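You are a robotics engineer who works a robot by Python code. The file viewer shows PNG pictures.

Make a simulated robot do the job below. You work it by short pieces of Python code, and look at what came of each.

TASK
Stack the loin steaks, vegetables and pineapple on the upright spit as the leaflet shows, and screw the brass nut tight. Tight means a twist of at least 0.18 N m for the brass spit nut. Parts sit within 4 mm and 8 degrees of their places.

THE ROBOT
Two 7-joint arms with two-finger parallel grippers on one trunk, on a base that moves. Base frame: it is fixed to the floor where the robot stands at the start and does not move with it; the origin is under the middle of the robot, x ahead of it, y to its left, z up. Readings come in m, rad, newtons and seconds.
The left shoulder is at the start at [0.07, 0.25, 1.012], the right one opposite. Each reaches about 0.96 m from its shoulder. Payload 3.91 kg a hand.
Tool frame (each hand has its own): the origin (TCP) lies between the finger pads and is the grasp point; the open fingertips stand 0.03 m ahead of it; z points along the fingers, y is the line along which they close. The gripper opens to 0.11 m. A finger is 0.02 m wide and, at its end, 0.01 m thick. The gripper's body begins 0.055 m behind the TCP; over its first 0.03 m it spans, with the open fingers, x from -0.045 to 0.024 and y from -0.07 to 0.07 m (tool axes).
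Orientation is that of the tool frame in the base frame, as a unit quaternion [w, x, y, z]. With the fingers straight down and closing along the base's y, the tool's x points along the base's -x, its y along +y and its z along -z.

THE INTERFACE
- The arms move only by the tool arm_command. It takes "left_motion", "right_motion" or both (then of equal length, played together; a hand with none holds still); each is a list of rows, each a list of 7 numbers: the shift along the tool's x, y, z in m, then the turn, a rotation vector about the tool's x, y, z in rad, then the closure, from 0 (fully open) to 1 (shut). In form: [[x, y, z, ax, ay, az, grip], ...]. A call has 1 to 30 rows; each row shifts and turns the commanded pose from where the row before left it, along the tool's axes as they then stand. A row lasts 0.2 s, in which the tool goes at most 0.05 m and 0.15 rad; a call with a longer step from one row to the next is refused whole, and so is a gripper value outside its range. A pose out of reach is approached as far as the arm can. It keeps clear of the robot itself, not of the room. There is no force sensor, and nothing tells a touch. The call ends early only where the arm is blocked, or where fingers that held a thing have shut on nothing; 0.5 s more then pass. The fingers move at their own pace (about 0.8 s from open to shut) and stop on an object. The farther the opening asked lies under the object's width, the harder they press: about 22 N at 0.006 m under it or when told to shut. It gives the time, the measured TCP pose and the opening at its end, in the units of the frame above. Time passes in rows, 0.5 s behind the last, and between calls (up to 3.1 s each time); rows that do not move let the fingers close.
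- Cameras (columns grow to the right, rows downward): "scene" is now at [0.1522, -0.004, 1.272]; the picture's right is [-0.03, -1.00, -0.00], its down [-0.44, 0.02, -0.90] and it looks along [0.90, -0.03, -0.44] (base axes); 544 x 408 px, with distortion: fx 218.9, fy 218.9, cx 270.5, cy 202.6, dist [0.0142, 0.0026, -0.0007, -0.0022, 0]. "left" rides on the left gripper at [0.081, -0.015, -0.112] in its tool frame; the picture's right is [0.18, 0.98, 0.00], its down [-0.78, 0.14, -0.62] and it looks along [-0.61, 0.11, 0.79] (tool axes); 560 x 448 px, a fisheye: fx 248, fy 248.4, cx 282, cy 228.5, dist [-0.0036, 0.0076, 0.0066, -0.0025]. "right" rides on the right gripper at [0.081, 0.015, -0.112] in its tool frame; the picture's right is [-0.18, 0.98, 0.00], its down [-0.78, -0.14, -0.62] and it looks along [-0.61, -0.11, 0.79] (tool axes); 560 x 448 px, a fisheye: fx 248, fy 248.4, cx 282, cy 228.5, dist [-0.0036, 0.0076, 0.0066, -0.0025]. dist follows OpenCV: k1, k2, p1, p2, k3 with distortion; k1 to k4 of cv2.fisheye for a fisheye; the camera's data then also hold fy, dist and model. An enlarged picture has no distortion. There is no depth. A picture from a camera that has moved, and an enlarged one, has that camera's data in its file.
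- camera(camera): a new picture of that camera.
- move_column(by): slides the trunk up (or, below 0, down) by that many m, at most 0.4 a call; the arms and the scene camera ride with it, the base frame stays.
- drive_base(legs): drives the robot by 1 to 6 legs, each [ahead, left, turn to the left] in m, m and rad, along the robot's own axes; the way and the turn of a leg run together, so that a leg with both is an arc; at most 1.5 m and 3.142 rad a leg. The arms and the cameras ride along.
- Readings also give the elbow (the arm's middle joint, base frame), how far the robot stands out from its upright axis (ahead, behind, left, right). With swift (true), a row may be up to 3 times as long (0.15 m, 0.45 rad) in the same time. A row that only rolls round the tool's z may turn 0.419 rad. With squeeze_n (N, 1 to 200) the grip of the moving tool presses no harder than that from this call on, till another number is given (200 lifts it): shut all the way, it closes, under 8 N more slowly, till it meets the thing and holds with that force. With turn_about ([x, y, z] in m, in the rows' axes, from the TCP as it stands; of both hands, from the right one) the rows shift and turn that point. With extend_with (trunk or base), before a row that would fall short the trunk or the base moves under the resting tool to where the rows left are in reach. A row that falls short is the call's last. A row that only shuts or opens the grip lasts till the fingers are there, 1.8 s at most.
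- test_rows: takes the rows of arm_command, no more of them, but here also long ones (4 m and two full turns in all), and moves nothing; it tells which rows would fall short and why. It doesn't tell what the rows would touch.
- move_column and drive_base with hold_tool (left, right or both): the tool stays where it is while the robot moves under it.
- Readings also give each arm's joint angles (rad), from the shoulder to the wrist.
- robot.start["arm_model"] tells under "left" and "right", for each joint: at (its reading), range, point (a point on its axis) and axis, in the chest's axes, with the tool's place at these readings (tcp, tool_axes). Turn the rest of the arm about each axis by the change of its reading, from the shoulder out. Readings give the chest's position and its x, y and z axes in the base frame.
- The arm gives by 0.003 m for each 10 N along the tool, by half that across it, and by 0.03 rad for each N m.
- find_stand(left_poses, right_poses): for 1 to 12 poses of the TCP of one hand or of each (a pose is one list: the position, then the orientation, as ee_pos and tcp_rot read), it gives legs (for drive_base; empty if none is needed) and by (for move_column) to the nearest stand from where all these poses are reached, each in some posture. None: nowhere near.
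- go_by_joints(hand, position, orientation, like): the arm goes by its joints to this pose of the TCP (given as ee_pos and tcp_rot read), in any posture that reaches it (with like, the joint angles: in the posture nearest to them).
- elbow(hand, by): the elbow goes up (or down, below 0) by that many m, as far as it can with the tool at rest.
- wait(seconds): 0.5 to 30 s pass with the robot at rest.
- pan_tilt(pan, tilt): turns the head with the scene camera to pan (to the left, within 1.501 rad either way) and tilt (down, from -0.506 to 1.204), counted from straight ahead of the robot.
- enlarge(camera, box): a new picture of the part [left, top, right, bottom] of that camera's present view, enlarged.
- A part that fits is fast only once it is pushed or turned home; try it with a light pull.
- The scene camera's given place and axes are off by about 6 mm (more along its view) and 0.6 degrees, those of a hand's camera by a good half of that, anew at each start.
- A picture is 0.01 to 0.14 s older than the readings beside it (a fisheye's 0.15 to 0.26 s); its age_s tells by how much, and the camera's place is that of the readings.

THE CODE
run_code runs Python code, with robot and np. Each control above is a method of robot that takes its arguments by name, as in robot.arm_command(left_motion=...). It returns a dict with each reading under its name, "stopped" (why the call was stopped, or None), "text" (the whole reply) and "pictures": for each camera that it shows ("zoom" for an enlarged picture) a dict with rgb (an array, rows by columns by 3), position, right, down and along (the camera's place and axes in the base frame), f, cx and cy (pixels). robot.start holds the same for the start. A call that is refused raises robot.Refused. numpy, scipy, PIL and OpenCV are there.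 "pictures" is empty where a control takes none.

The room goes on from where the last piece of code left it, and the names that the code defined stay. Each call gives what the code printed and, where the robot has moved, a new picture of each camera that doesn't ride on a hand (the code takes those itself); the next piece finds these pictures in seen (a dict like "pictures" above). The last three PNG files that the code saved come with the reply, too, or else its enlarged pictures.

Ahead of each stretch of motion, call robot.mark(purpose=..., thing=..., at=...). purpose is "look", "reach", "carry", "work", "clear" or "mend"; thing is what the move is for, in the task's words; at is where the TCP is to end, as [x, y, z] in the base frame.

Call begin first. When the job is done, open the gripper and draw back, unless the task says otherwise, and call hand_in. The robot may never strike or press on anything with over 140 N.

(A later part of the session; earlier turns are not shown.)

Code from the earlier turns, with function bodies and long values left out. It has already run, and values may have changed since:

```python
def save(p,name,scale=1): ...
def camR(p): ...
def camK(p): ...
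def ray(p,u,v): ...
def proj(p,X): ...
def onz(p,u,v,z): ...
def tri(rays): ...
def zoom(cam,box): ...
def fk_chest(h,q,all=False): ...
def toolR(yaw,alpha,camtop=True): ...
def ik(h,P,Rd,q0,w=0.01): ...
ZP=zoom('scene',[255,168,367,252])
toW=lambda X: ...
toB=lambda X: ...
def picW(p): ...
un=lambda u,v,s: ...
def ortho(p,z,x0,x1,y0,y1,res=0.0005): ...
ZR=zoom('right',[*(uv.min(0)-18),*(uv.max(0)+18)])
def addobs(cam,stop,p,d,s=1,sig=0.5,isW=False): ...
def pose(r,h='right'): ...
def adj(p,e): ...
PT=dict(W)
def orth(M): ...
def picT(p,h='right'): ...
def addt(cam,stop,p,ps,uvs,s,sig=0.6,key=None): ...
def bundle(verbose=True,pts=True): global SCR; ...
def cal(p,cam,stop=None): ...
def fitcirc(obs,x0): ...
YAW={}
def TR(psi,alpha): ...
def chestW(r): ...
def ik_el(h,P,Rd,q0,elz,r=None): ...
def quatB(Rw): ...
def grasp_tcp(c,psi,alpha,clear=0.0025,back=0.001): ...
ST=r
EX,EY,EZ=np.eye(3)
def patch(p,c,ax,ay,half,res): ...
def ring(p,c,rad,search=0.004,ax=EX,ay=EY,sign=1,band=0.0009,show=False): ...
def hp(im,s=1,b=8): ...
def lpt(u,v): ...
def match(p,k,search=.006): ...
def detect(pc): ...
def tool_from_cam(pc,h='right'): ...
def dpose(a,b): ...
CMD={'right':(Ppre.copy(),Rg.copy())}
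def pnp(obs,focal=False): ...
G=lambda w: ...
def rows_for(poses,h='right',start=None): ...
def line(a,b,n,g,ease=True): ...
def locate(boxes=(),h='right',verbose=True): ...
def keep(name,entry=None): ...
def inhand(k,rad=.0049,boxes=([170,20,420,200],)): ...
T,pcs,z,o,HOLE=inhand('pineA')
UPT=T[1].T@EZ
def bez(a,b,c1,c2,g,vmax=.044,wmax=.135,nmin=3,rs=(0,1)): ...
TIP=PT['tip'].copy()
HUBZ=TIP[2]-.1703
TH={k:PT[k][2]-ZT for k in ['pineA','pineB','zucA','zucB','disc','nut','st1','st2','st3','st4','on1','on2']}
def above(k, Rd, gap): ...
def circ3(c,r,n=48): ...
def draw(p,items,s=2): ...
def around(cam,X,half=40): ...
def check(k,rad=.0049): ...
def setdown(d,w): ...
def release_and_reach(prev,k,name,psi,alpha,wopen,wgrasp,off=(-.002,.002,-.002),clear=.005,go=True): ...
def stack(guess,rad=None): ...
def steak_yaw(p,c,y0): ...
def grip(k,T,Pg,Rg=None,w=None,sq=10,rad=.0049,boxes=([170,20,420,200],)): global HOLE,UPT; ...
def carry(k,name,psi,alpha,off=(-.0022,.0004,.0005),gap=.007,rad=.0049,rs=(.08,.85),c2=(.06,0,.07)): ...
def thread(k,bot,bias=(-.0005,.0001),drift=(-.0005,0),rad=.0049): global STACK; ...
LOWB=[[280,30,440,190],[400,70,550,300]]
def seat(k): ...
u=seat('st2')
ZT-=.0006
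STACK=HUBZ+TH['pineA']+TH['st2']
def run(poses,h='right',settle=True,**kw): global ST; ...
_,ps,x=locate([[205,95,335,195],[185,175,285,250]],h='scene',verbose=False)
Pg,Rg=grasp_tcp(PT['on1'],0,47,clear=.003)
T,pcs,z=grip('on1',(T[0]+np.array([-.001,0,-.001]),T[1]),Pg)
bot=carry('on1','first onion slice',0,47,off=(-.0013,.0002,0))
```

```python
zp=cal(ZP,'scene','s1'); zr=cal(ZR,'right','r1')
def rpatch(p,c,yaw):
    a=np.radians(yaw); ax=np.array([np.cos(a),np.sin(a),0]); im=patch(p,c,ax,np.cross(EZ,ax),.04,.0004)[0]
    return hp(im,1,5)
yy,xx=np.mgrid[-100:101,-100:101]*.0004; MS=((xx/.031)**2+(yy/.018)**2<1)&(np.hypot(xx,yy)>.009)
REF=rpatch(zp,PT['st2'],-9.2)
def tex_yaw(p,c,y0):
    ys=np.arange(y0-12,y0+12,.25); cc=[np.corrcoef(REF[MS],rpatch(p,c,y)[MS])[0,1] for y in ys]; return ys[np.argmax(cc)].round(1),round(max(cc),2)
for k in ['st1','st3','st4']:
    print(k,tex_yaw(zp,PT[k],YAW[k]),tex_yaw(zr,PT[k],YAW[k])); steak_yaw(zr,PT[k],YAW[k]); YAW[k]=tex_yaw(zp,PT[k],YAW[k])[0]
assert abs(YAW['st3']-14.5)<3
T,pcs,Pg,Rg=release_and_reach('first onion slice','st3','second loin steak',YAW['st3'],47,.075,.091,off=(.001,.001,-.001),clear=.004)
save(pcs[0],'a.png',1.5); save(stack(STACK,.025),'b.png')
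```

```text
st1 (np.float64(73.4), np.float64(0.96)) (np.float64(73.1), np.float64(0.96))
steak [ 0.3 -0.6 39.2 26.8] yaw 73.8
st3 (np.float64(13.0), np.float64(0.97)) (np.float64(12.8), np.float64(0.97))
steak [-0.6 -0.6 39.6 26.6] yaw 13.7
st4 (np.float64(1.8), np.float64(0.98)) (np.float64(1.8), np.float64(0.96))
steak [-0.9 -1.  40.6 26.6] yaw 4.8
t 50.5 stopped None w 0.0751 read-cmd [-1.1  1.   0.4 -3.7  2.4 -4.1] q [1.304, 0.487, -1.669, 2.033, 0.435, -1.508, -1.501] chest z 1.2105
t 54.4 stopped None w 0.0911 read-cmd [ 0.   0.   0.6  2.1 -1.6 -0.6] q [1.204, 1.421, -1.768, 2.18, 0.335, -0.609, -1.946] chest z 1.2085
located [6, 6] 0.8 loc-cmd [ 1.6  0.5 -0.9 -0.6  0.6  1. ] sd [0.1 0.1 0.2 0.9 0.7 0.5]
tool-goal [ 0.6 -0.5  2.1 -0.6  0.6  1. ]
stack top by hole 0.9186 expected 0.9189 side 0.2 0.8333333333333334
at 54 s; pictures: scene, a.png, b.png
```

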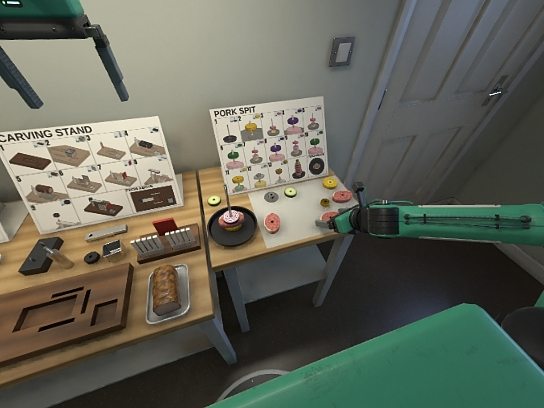

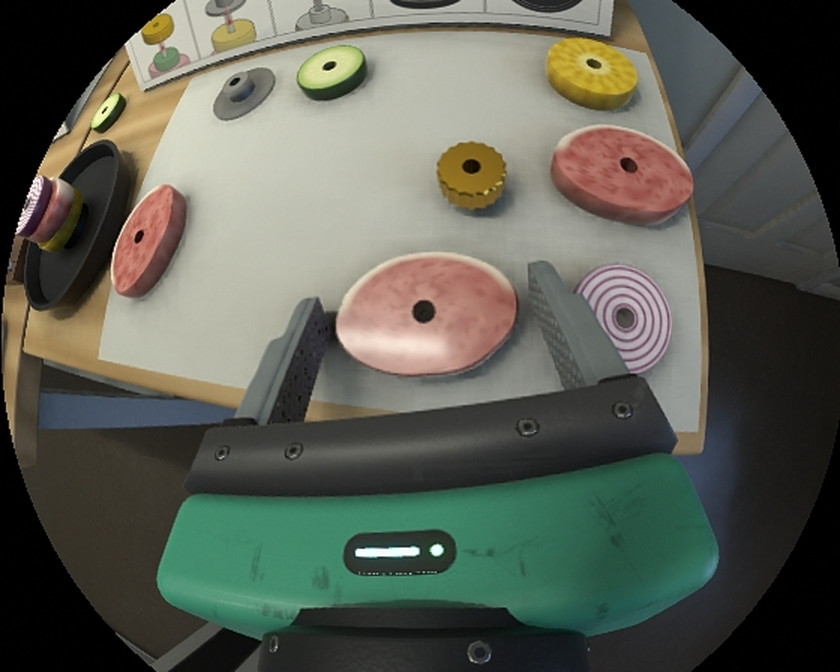

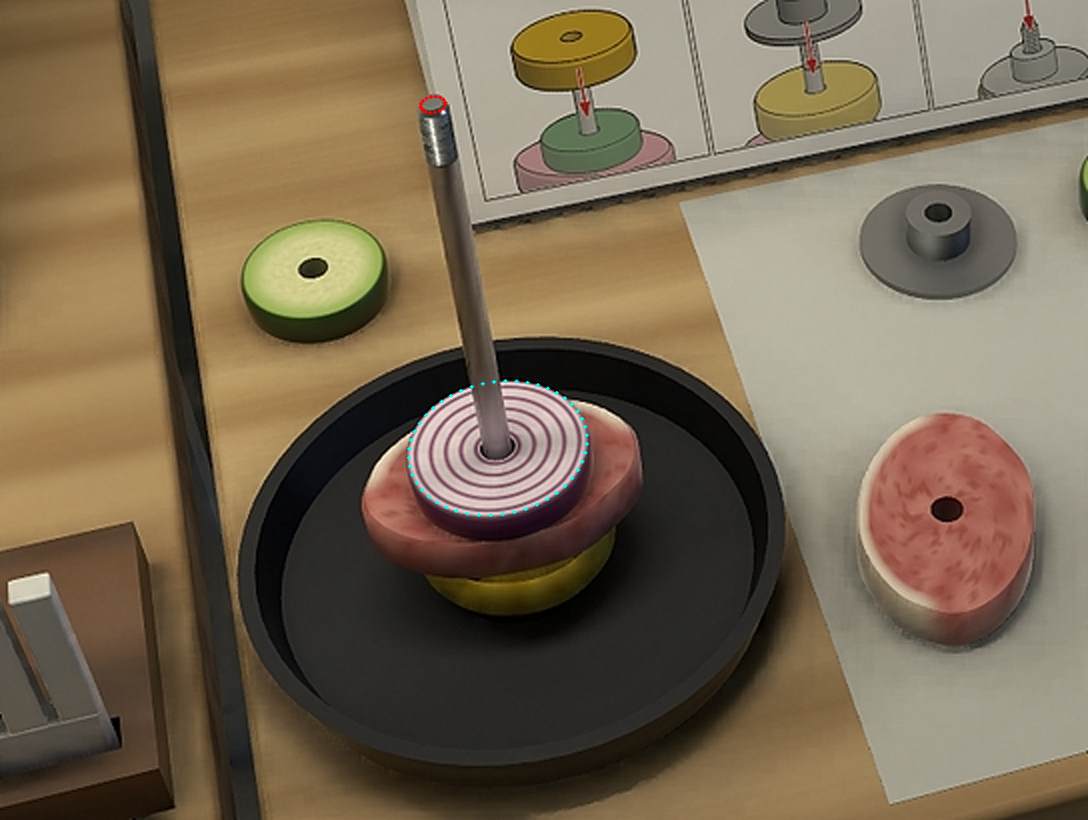

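```python
T,pcs,z=grip('st3',T,Pg+EZ*.001)
steak_yaw(pcs[0],PT['st3'],13)
bot=carry('st3','second loin steak',0,47,off=(-.0008,.0002,-.0005))
```

```text
t 55.9 stopped None w 0.0767 read-cmd [ 0.2  0.4  0.3 -0.8  4.  -0.9] q [1.203, 1.417, -1.766, 2.176, 0.339, -0.607, -1.944] chest z 1.2085
located [6, 5] 0.81 loc-cmd [ 0.2  1.  -0.  -2.8  3.8  1.2] sd [0.2 0.2 0.2 1.  0.7 0.6]
moved [-1.4089 -1.169   0.    ] r 0.004854666528699908 1.0 hole in tool [-0.003  -0.0003  0.0199]
steak [-1.5 -1.1 37.6 26.5] yaw 12.8
t 60.1 stopped None w 0.0764 read-cmd [ 1.1  1.2 -1.6 -3.1 -2.7 -3.4] q [1.611, 0.496, -1.59, 2.096, 0.778, -1.581, -1.539] chest z 1.209
located [16, 9, 1] 1.19 loc-cmd [-0.5  1.2 -1.7 -1.6 -0.1 -1.3] sd [0.4 0.6 0.3 1.5 0.9 0.7]
slip [-0.01  0.17  0.  ] r 4.79 0.8055555555555556 underside - tip [0.41 1.1  5.77]
at 60 s; pictures: scene, a.png, b.png
```

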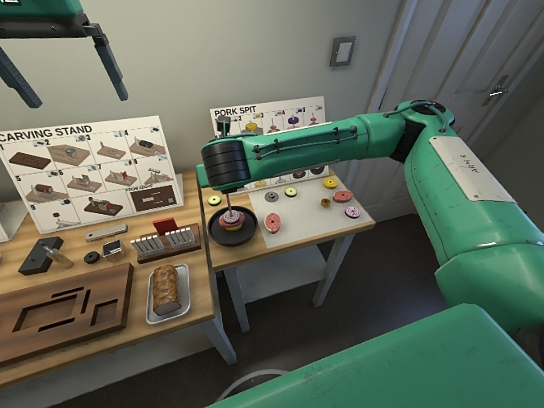

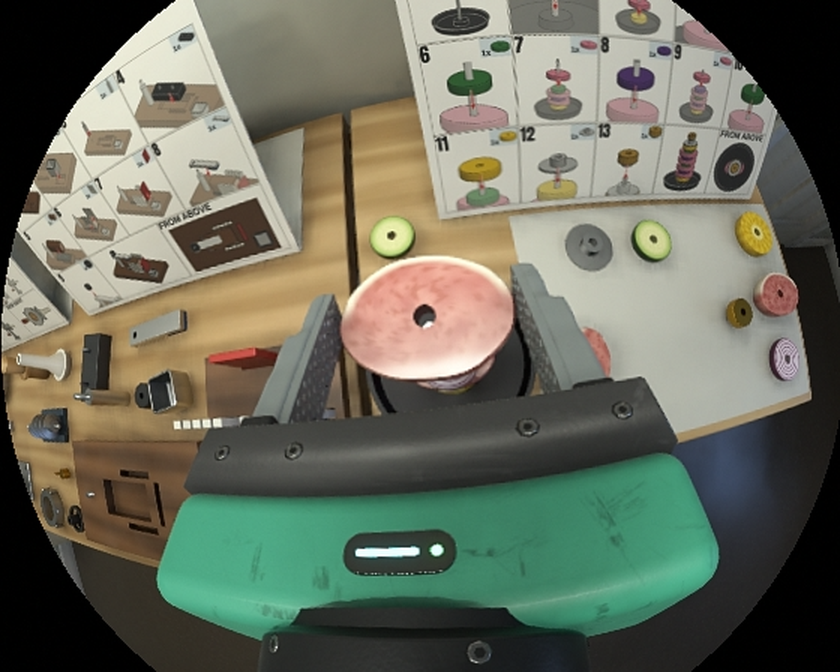

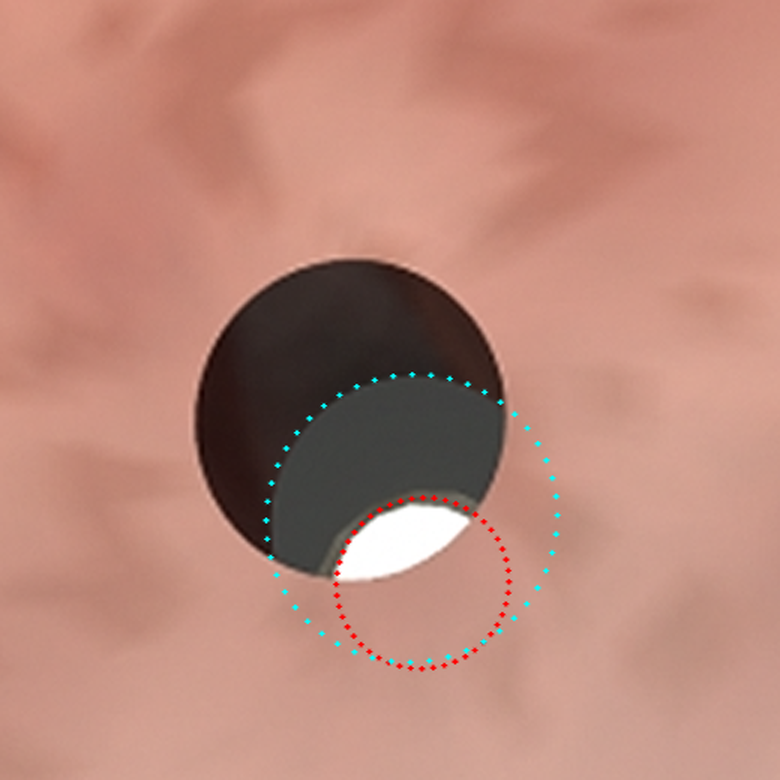

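```python
thread('st3',bot,bias=(-.0005,0),drift=(.0002,0))
```

```text
t 61.6 stopped None w 0.0764 read-cmd [-0.2  0.2 -0.7 -3.4 -3.5 -1.7] q [1.56, 0.49, -1.634, 2.096, 0.707, -1.564, -1.508] chest z 1.209
located [14, 7, 1] 1.28 loc-cmd [-0.4  0.3 -0.9 -3.9  0.2 -1.6] sd [0.4 0.6 0.3 1.7 1.  0.7]
slip [ 0.   -0.07  0.  ] r 4.77 0.75 underside - tip [ -0.44  -1.21 -27.2 ]
t 63.6 stopped None w 0.0764 read-cmd [ 0.4  0.2  0.  -3.1 -2.7 -3.4] q [1.41, 0.476, -1.751, 2.039, 0.499, -1.484, -1.44] chest z 1.209
located [7, 3] 1.07 loc-cmd [-1.3  1.1  1.6 -6.7 -6.1 -7.2] sd [0.9 0.8 0.5 2.6 2.7 2.4]
underside - seat [-0.6  0.5  3.4]
at 64 s; pictures: scene, b.png, a.png, c.png
```

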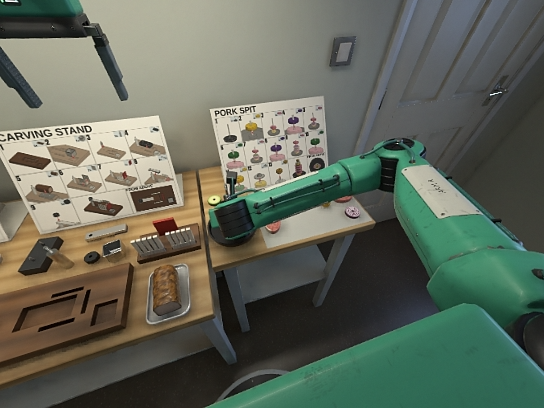

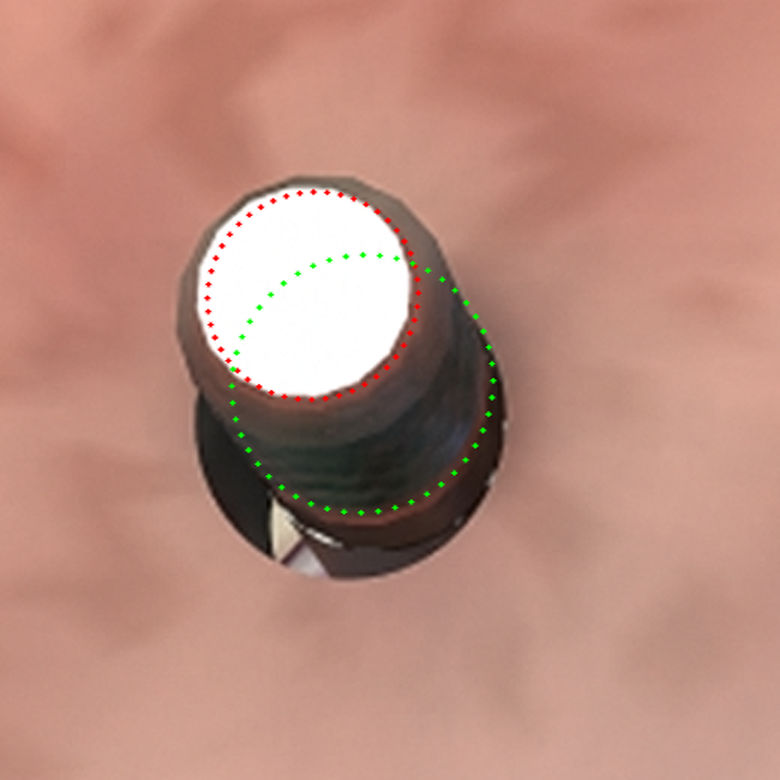

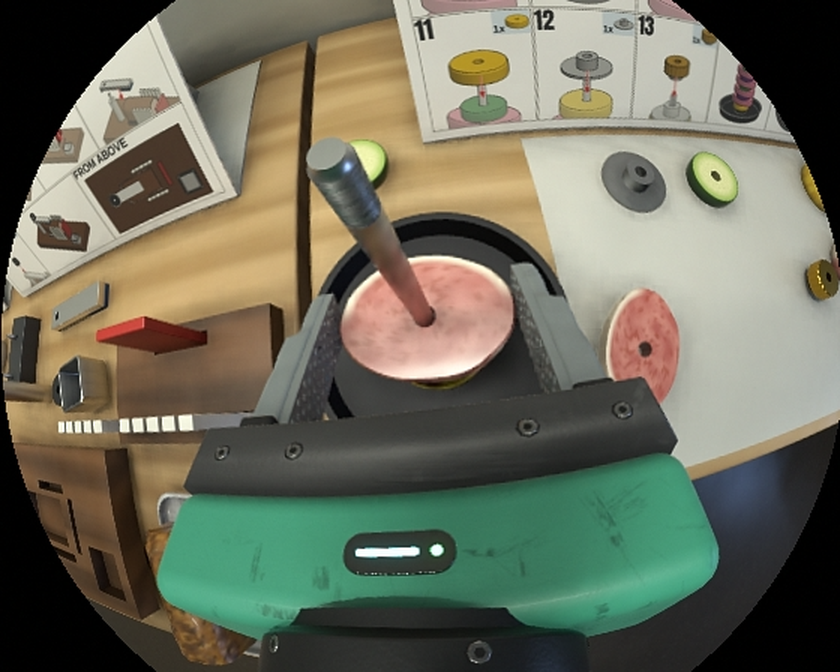

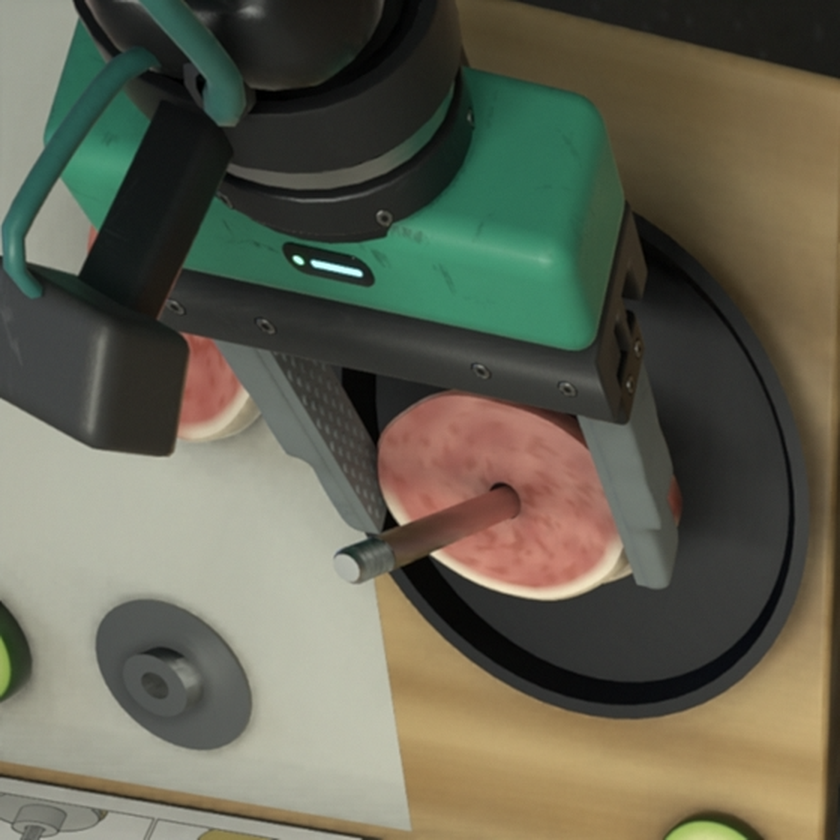

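```python
u=seat('st3')
if u[2]>.0022: setdown([0,0,-(u[2]-.001)],None)
T,pcs,Pg,Rg=release_and_reach('second loin steak','zucA','first courgette slice',5,47,.096,.066,off=(0,.001,-.001),clear=.004)
save(pcs[0],'a.png',1.5); save(stack(STACK),'b.png')
def stack_yaw():
    _,ps,x=locate([[205,95,335,195],[185,175,285,250]],h='scene',verbose=False)
    print(tex_yaw(ps[2],np.r_[TIP[:2],STACK],0)); steak_yaw(ps[2],np.r_[TIP[:2],STACK],0)
stack_yaw()
```

```text
located [6, 3, 13] 0.89 loc-cmd [-0.1  0.1  1.8 -4.2 -1.  -2. ] sd [0.2 0.2 0.2 0.7 0.5 0.6]
underside - seat [ 0.4 -0.4  3.7]
t 64.0 stopped None w 0.0764 read-cmd [ 0.7 -0.5  0.3  1.7 -0.9 -2.6] q [1.408, 0.478, -1.752, 2.039, 0.494, -1.482, -1.436] chest z 1.2092
t 64.8 stopped None w 0.0964 read-cmd [ 1.6  0.2 -0.1 -0.7 -1.8 -3. ] q [1.405, 0.475, -1.754, 2.037, 0.49, -1.482, -1.435] chest z 1.209
t 68.3 stopped None w 0.0653 read-cmd [-1.7 -0.6 -1.1 -1.7 -1.6 -1.3] q [1.37, 0.946, -1.813, 1.81, 0.485, -0.794, -1.813] chest z 1.211
located [11, 4] 0.97 loc-cmd [-1.1  0.1 -2.  -4.4 -0.2 -1.8] sd [0.1 0.2 0.1 1.3 0.7 0.4]
tool-goal [-1.1 -0.9  1.  -4.4 -0.2 -1.8]
stack top by hole 0.9351 expected 0.9348 side 0.4 0.7638888888888888
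(np.float64(-0.8), np.float64(0.79))
steak [ 0.5 -1.  40.5 25.6] yaw -0.5
at 68 s; pictures: scene, a.png, b.png
```

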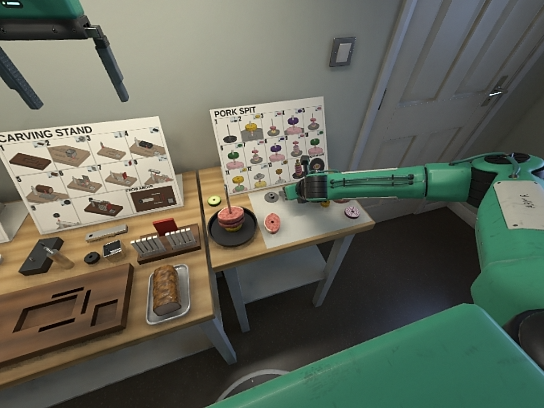

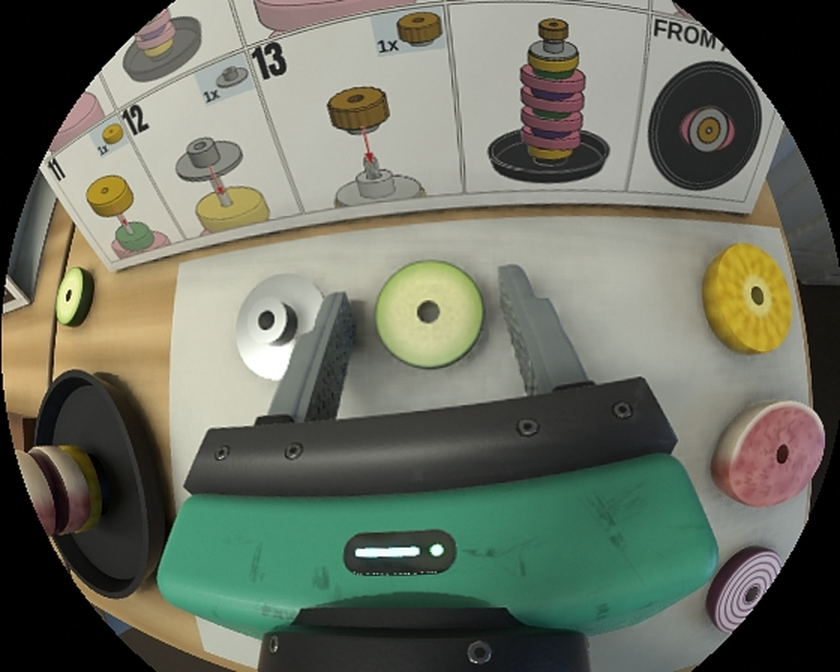

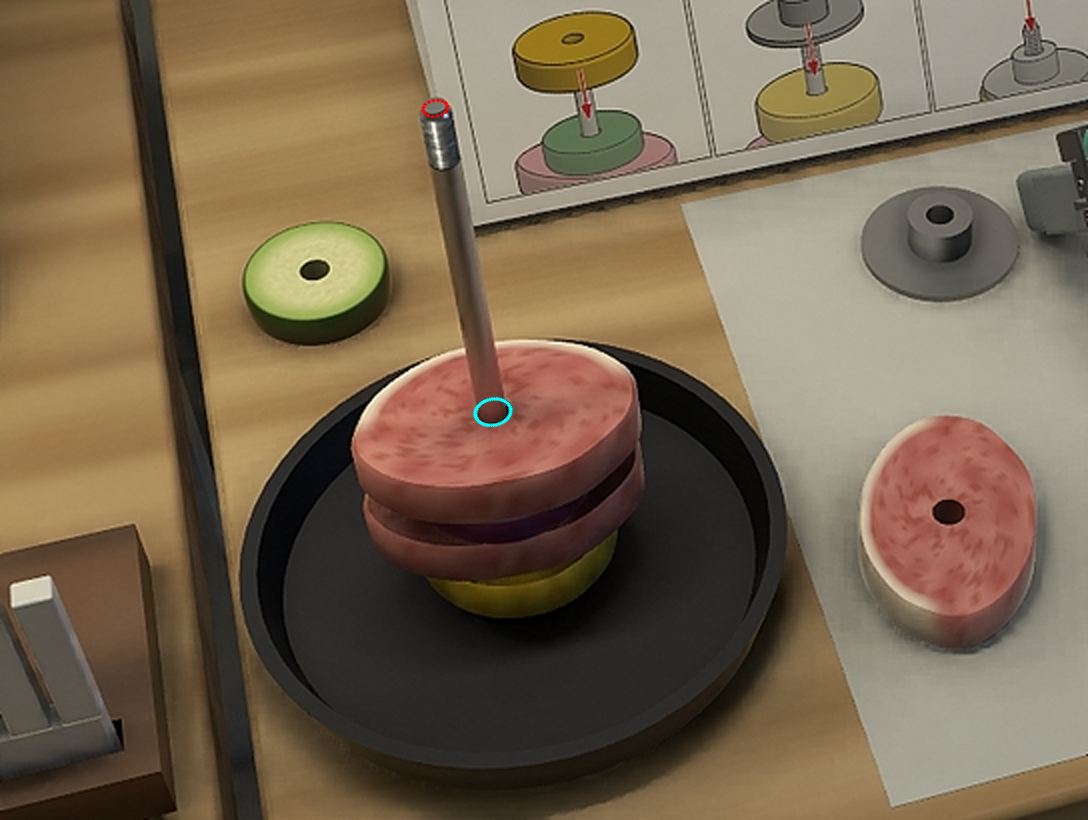

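```python
T,pcs,z=grip('zucA',T,Pg+EZ*.001)
bot=carry('zucA','first courgette slice',0,47,off=(-.0008,.0005,-.001))
```

```text
t 69.9 stopped None w 0.0456 read-cmd [-1.6 -0.1  0.1 -4.4  1.5  0.1] q [1.37, 0.948, -1.812, 1.805, 0.489, -0.787, -1.817] chest z 1.2111
located [11, 4] 0.97 loc-cmd [-1.5  0.7 -1.3 -3.5  1.8 -1.5] sd [0.1 0.2 0.1 1.  0.6 0.4]
moved [-0.5766  0.0764  0.    ] r 0.0048591267424206 1.0 hole in tool [-0.005  -0.0002  0.0234]
t 73.4 stopped None w 0.0454 read-cmd [-1.7  0.2 -0.3 -1.2  1.6  0.4] q [1.7, 0.489, -1.677, 2.1, 0.824, -1.525, -1.48] chest z 1.2083
located [17, 8, 1] 1.26 loc-cmd [-1.8  0.5 -0.3 -4.1  2.6  0.6] sd [0.5 0.7 0.3 1.8 1.  0.8]
slip [-0.02  0.29  0.  ] r 4.7 0.8888888888888888 underside - tip [-1.12  0.16  7.66]
at 73 s; pictures: scene, a.png, b.png
```

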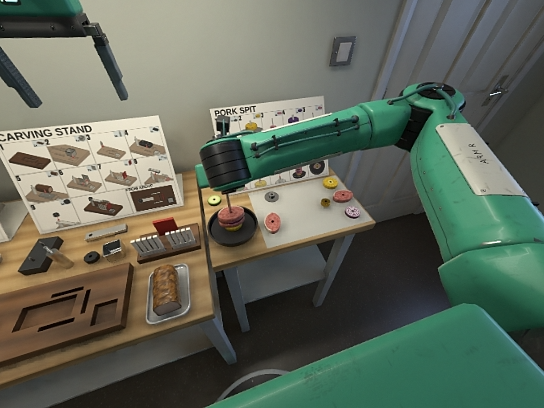

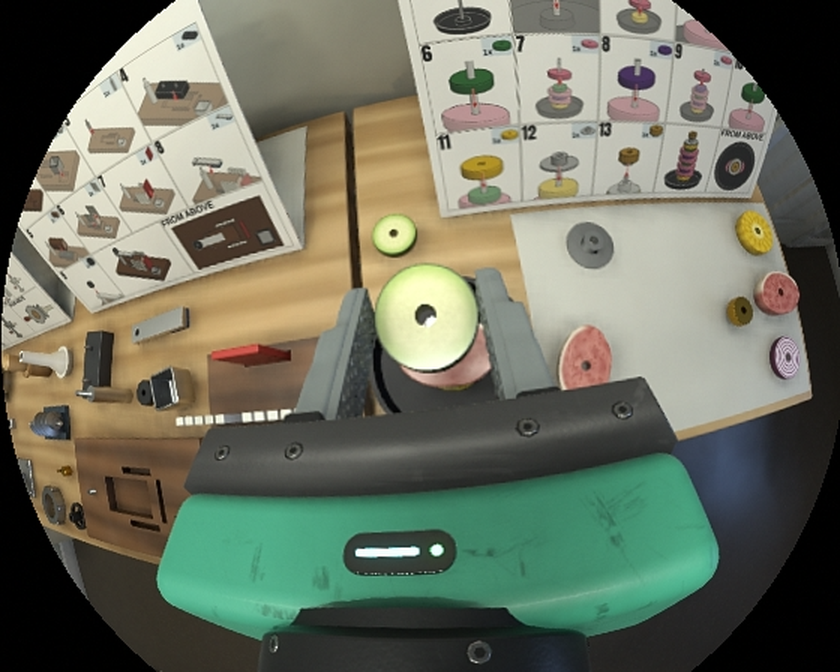

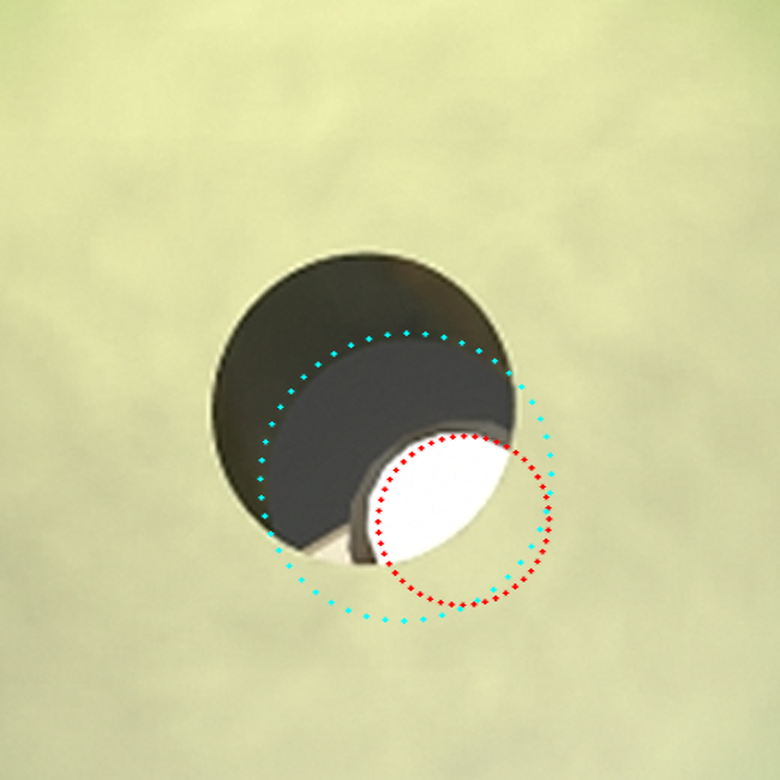

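```python
if thread('zucA',bot,bias=(-.0008,.0002),drift=(0,0)): u=seat('zucA')
```

```text
t 74.8 stopped None w 0.0454 read-cmd [-0.1 -0.8 -1.4 -1.2  1.6  0.4] q [1.642, 0.487, -1.723, 2.1, 0.742, -1.504, -1.447] chest z 1.2083
located [12, 6, 1] 1.25 loc-cmd [-0.4 -0.  -0.1 -3.8  4.   2. ] sd [0.6 0.8 0.4 2.3 1.4 1. ]
slip [-0.08  0.04  0.  ] r 4.91 0.7916666666666666 underside - tip [  0.52  -0.53 -27.84]
t 76.7 stopped None w 0.0454 read-cmd [-0.7 -0.5 -0.7 -1.9 -0.1 -0.3] q [1.511, 0.469, -1.819, 2.054, 0.562, -1.452, -1.384] chest z 1.2084
located [10, 3] 1.01 loc-cmd [-0.1  0.6  0.1 -5.   4.1  1. ] sd [0.4 0.6 0.4 2.1 1.4 1.2]
underside - seat [0.6 0.4 0.9]
located [9, 3, 15] 0.87 loc-cmd [ 0.   0.4 -0.2 -3.4  4.1  1.6] sd [0.1 0.2 0.2 0.7 0.4 0.5]
underside - seat [0.7 0.2 0.6]
at 77 s; pictures: scene, b.png, a.png, c.png
```

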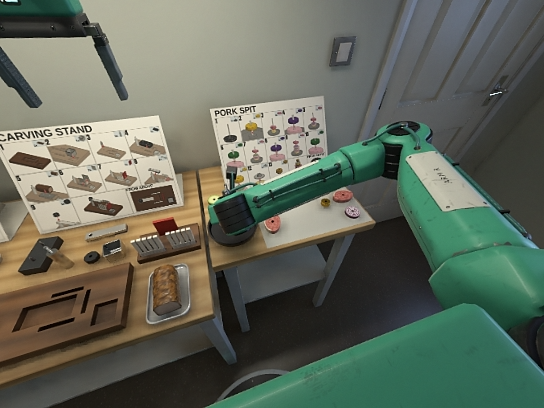

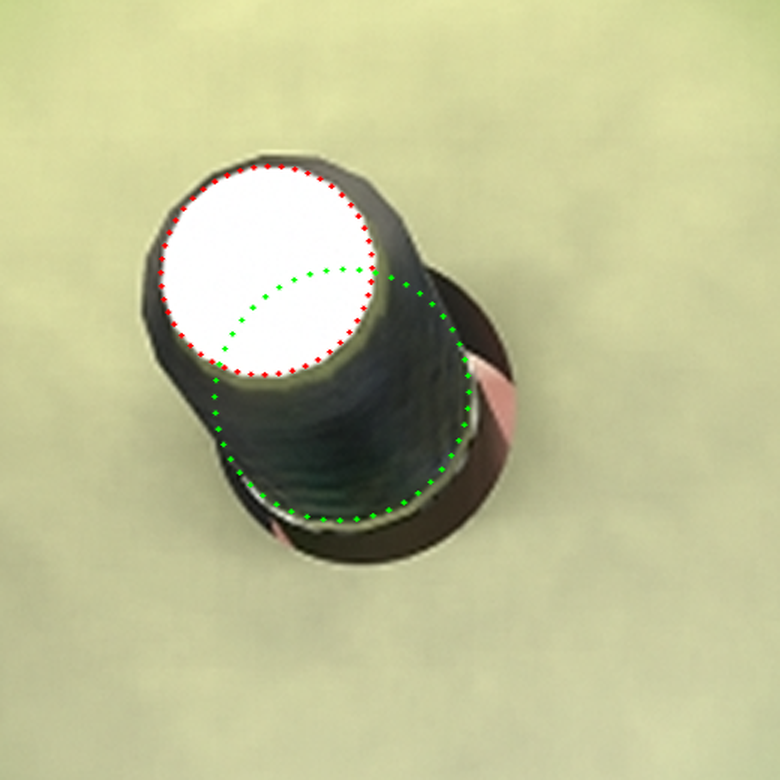

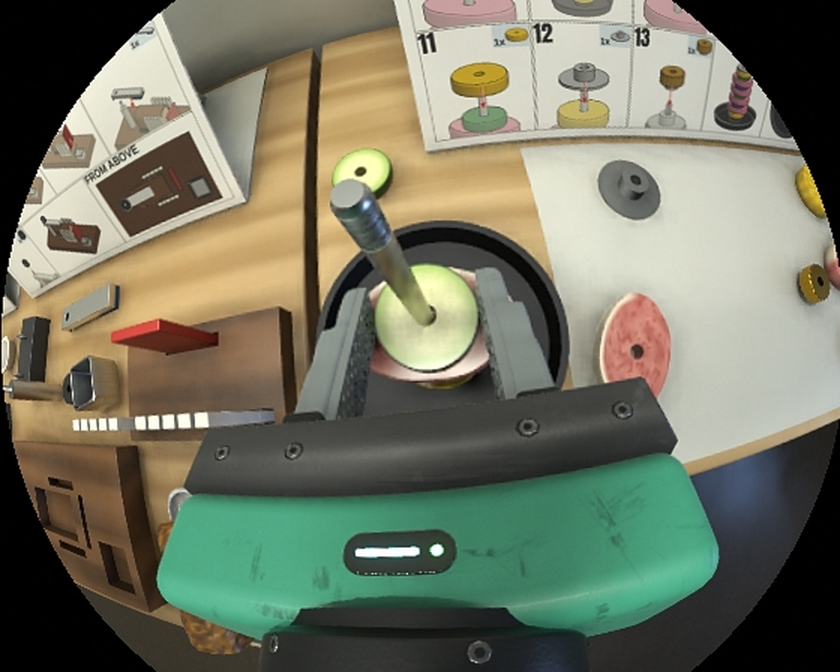

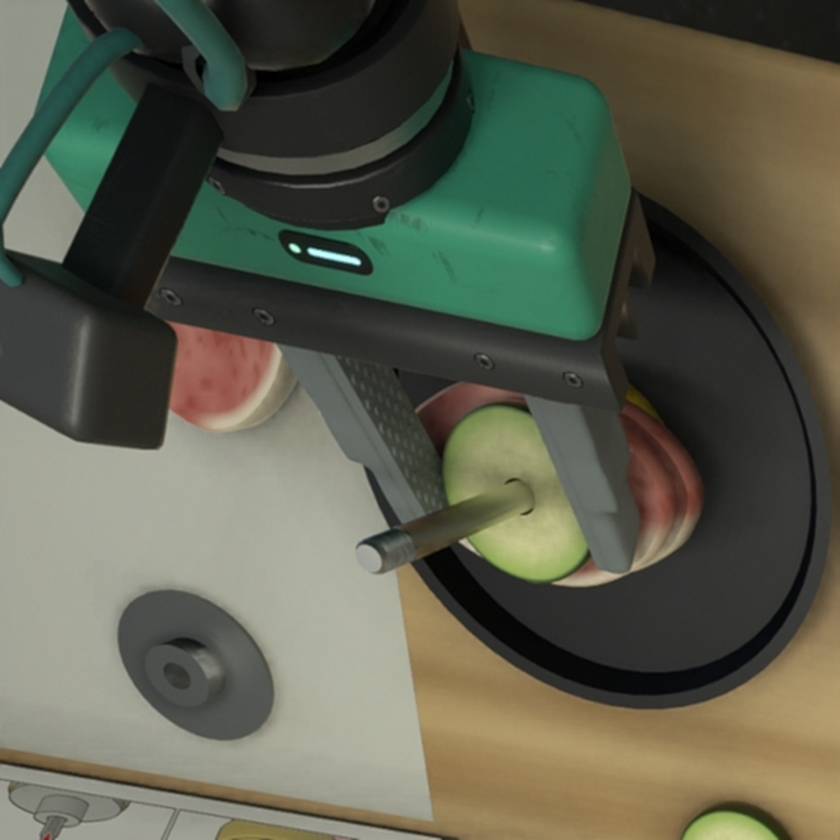

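```python
args=('first courgette slice','st4','third loin steak',2,47,.072,.089)
t=robot.test_rows(right_motion=rows_for(release_and_reach(*args,off=(-.001,.001,-.0015),clear=.004,go=False)))['text'];print(t)
if 'every row' in t:
    T,pcs,Pg,Rg=release_and_reach(*args,off=(-.001,.001,-.0015),clear=.004)
    save(pcs[0],'a.png',1.5); save(stack(STACK,.023),'b.png')
```

```text
every row is in reach
t 77.3 stopped None w 0.0722 read-cmd [-0.1  0.7 -1.  -1.9 -0.1 -0.3] q [1.51, 0.468, -1.82, 2.053, 0.56, -1.452, -1.382] chest z 1.2082
t 81.7 stopped None w 0.0895 read-cmd [ 0.6 -0.3  0.6  2.5  0.6 -2.8] q [1.463, 1.349, -1.969, 1.883, 0.503, -0.525, -1.943] chest z 1.2116
located [7, 3] 0.94 loc-cmd [ 1.8  0.3 -1.4 -0.5  4.9 -2.8] sd [0.2 0.3 0.3 1.7 1.1 0.5]
tool-goal [ 2.8 -0.7  2.1 -0.5  4.9 -2.8]
stack top by hole 0.9482 expected 0.9466 side 0.5 0.7777777777777778
at 82 s; pictures: scene, a.png, b.png
```

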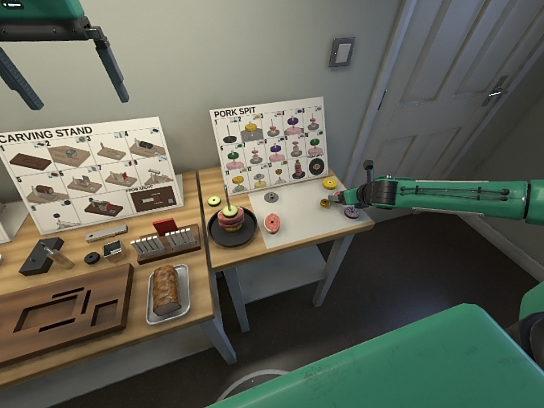

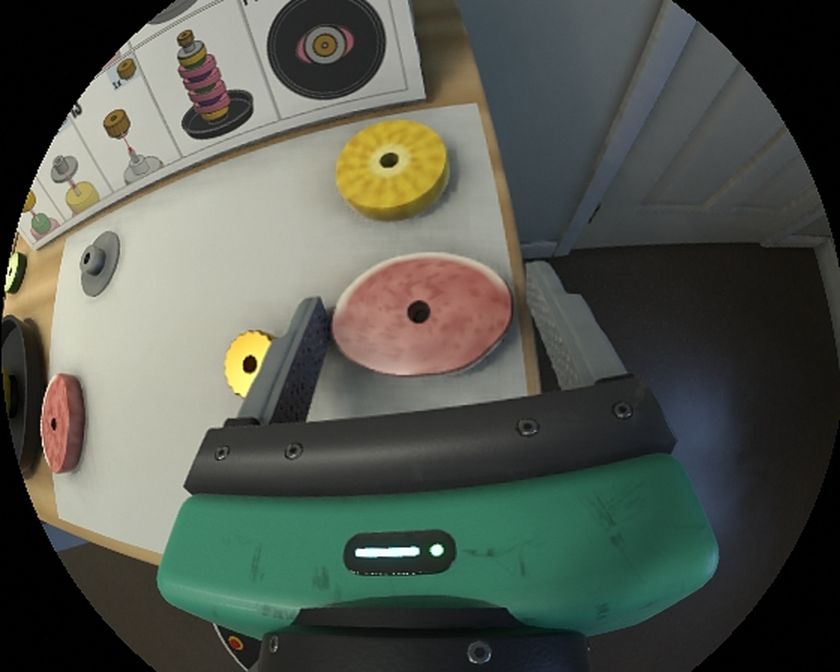

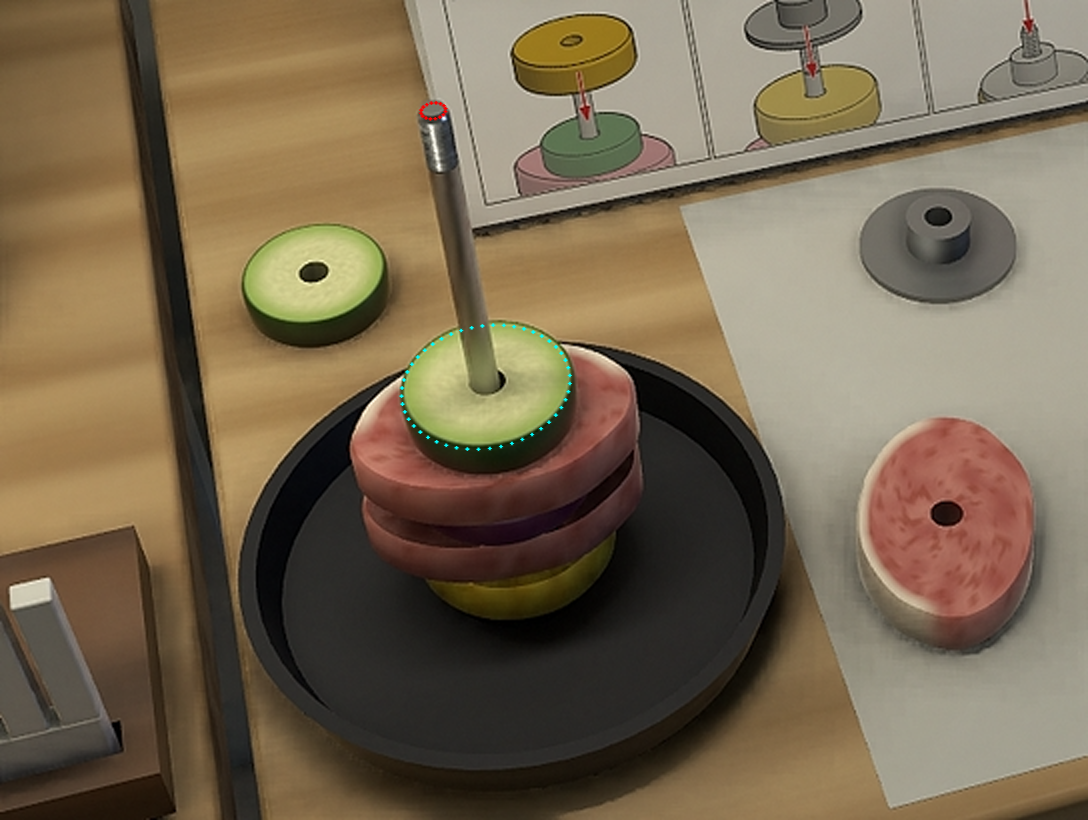

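```python
STACK+=.0004
T,pcs,z=grip('st4',T,Pg+np.array([.001,0,.0005]),boxes=([120,20,320,170],))
print(tex_yaw(pcs[0],T[0]+T[1]@HOLE,2))
bot=carry('st4','third loin steak',0,47,off=(-.0005,.0003,-.0008))
```

```text
t 83.5 stopped None w 0.0766 read-cmd [ 0.8 -0.3  0.9 -1.6  2.4 -2.9] q [1.463, 1.344, -1.97, 1.881, 0.51, -0.529, -1.946] chest z 1.2116
located [6, 3] 1.2 loc-cmd [ 0.2  0.8 -0.2 -4.5  3.4 -2.9] sd [0.2 0.3 0.3 1.9 1.  0.7]
moved [-0.7654 -0.6972  0.    ] r 0.004847165017994819 1.0 hole in tool [-0.0024 -0.0003  0.0201]
(np.float64(1.2), np.float64(0.77))
t 87.9 stopped None w 0.0761 read-cmd [-1.5  0.3  0.5  0.1 -1.9  1.8] q [1.784, 0.471, -1.772, 2.096, 0.855, -1.463, -1.422] chest z 1.2103
located [17, 8, 1] 1.3 loc-cmd [-4.   0.2 -0.4 -1.1  1.6  2.7] sd [0.5 0.7 0.3 2.  1.1 0.9]
slip [-0.    0.16  0.  ] r 4.78 0.9305555555555556 underside - tip [-3.53  0.08  7.35]
at 88 s; pictures: scene, a.png, b.png
```

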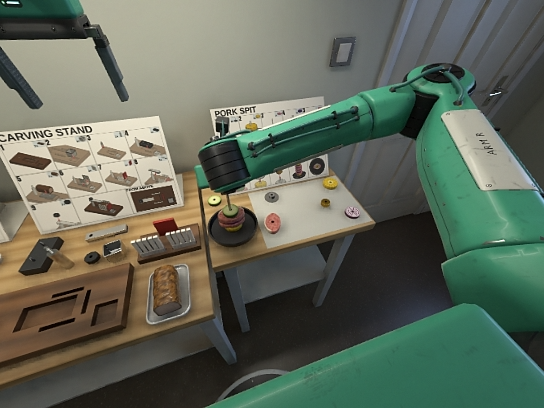

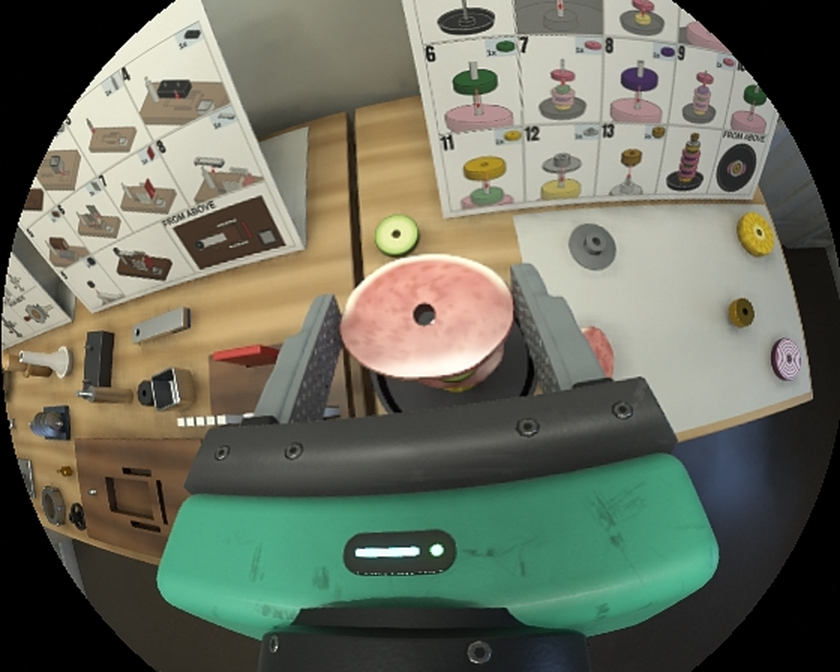

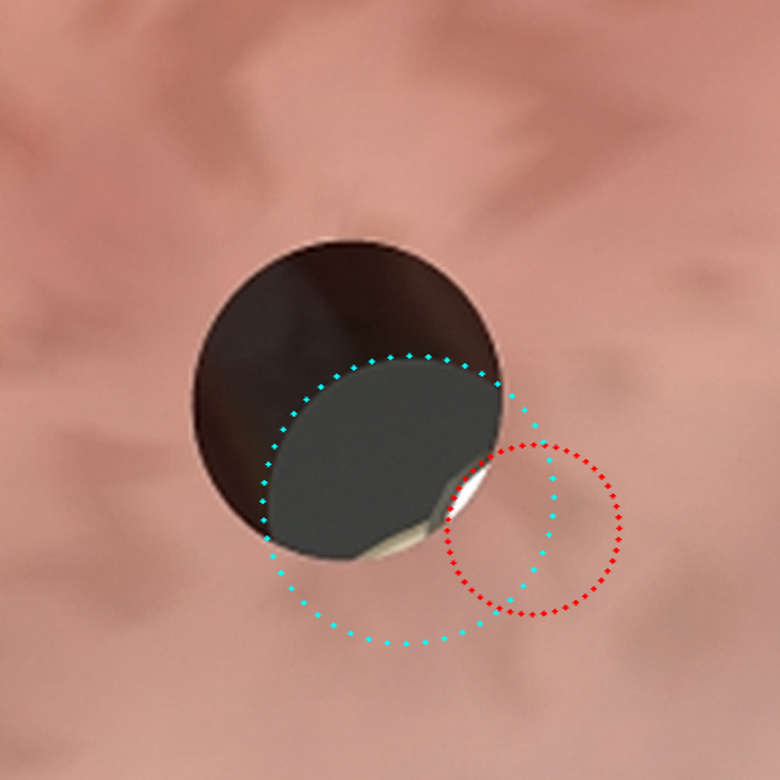

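```python
def near(k,d,rad=.0049):
    P_,R_=CMD['right']; run([(P_+np.array(d),R_,1.0)])
    T,pcs,z,bot=check(k,rad)
    save(draw(z,[(circ3(TIP,.003),(255,0,0)),(circ3(bot,rad),(0,255,255))])[300:820,300:820],'b.png',1.5)
    return bot
bot=near('st4',[.0003,0,-.0035])
if np.abs((bot-TIP)[:2]).max()<.0012:
    if thread('st4',bot,bias=(bot-TIP)[:2]*.4,drift=(0,0)): u=seat('st4')
```

```text
t 88.4 stopped None w 0.076 read-cmd [-0.5  0.6  0.6  0.1 -1.9  1.8] q [1.778, 0.473, -1.777, 2.098, 0.846, -1.461, -1.419] chest z 1.2103
located [17, 8, 1] 1.22 loc-cmd [-2.8  0.3  2.3 -2.7  0.8  1.8] sd [0.4 0.7 0.3 1.8 1.  0.8]
slip [-0.    0.23  0.  ] r 4.74 0.7916666666666666 underside - tip [-1.97  0.25  6.61]
at 88 s; pictures: scene, b.png
```

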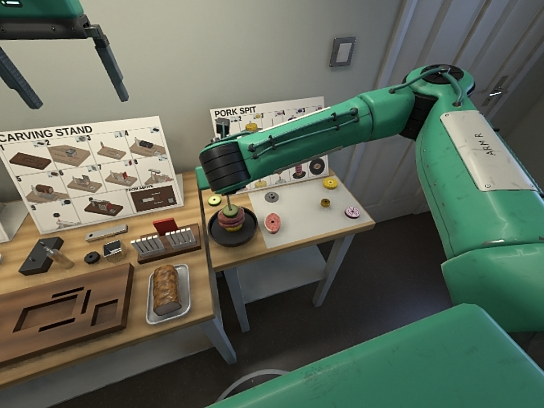

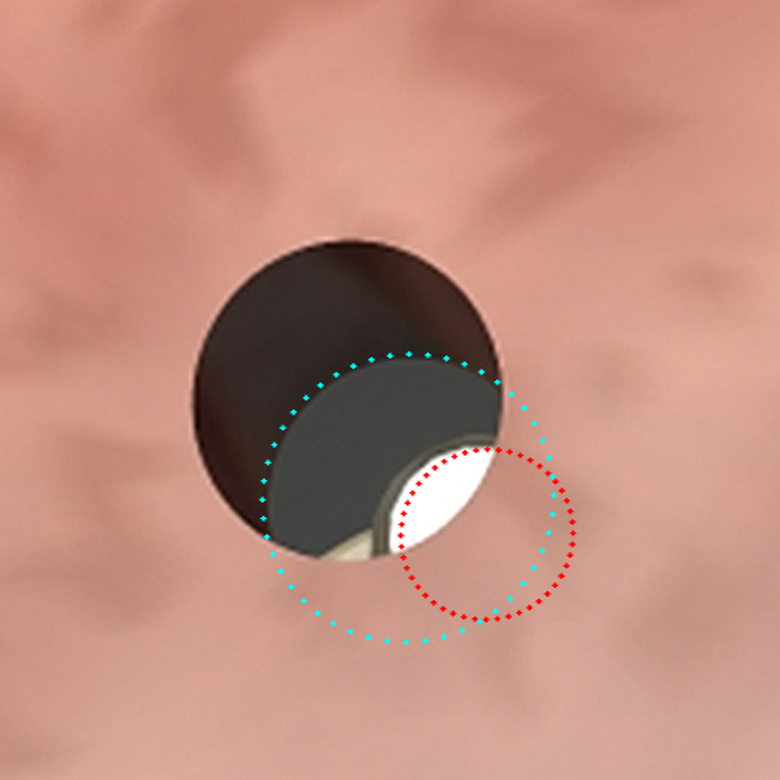

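```python
def rest(k,rad=.0049):
    global ST
    ST=robot.wait(seconds=.5); print(ST['clock'],'read-cmd',dpose(pose(ST),CMD['right']))
    T,pcs,z,bot=check(k,rad)
    save(draw(z,[(circ3(TIP,.003),(255,0,0)),(circ3(bot,rad),(0,255,255))])[300:820,300:820],'b.png',1.5)
    return bot
bot=rest('st4')
```

```text
88.9 read-cmd [-0.7  0.5  0.8  0.1 -1.9  1.8]
located [17, 8, 1] 1.2 loc-cmd [-2.6  0.2  0.1 -2.7  1.1  2. ] sd [0.4 0.6 0.3 1.8 1.  0.8]
slip [-0.    0.32  0.  ] r 4.67 0.8333333333333334 underside - tip [-1.79  0.24  4.37]
at 89 s; pictures: scene, b.png
```

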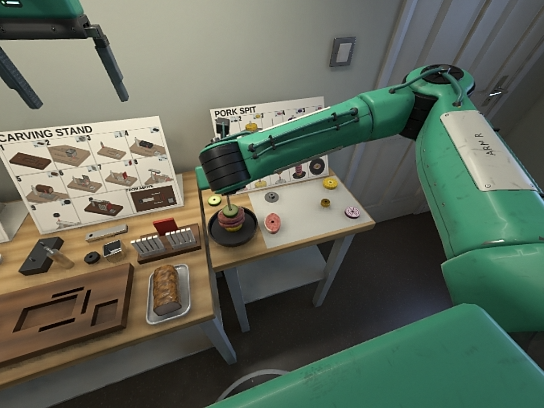

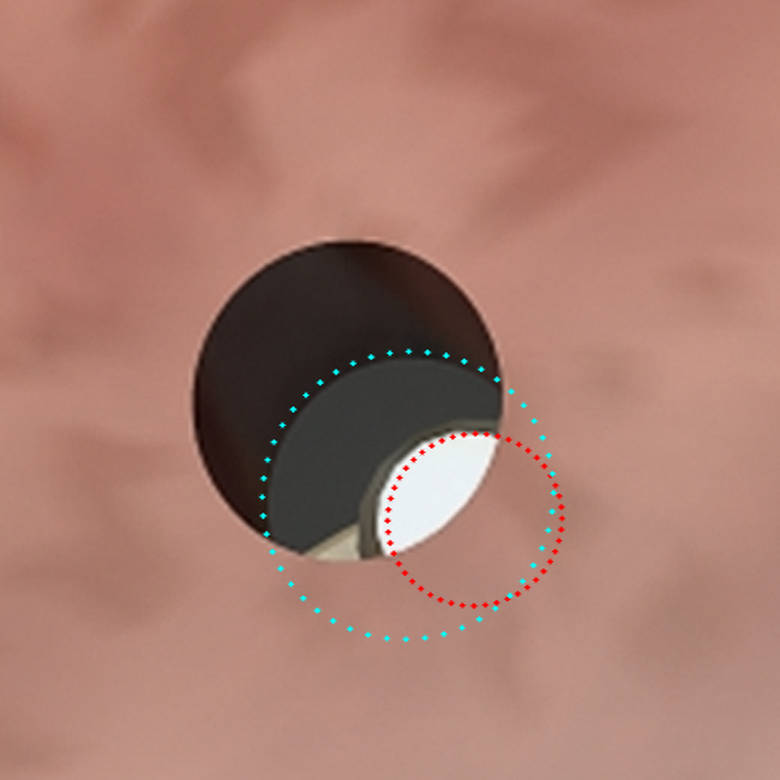

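```python
def run(poses,h='right',settle=2,**kw):
    global ST
    rows=rows_for(poses,h)
    if settle and np.abs(rows[-1][:6]).max()>1e-6: rows+=[[0,0,0,0,0,0,rows[-1][6]]]*min(settle,30-len(rows))
    r=robot.arm_command(**{h+'_motion':rows},**kw); ST=r
    CMD[h]=(poses[-1][0].copy(),poses[-1][1].copy())
    print('t',r['clock'],'stopped',r['stopped'],'w',r[h+'_grip_width'],'read-cmd',dpose(pose(r,h),CMD[h]),'q',r[h+'_joint angles'],'chest z',r['chest position'][2])
    if r['stopped']: raise RuntimeError(r['text'])
    return r
if thread('st4',bot,bias=(-.001,.0001),drift=(0,0)): u=seat('st4')
```

```text
t 90.4 stopped None w 0.076 read-cmd [-1.2  0.5  0.7 -2.8  0.5  4.9] q [1.726, 0.469, -1.815, 2.096, 0.773, -1.447, -1.389] chest z 1.2103
located [12, 6, 1] 1.29 loc-cmd [-1.7  0.9 -0.3 -3.9  0.9  2. ] sd [0.5 0.7 0.4 1.9 1.1 0.8]
slip [ 0.04 -0.01  0.  ] r 4.82 0.7222222222222222 underside - tip [ -0.1    0.36 -28.42]
t 92.1 stopped None w 0.076 read-cmd [-1.  -1.4  0.9 -1.5 -1.2  2.1] q [1.607, 0.45, -1.895, 2.065, 0.616, -1.415, -1.325] chest z 1.2103
located [11, 4] 1.01 loc-cmd [-1.6  0.1  0.2 -5.5  1.   1.8] sd [0.4 0.6 0.4 2.1 1.3 1.1]
underside - seat [ 0.1 -0.7  0.9]
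located [11, 4, 19] 0.92 loc-cmd [-1.2 -0.2  0.1 -4.3  2.3  3.3] sd [0.1 0.2 0.1 0.6 0.3 0.4]
underside - seat [ 0.4 -0.9  0.8]
at 92 s; pictures: scene, b.png, a.png, c.png
```

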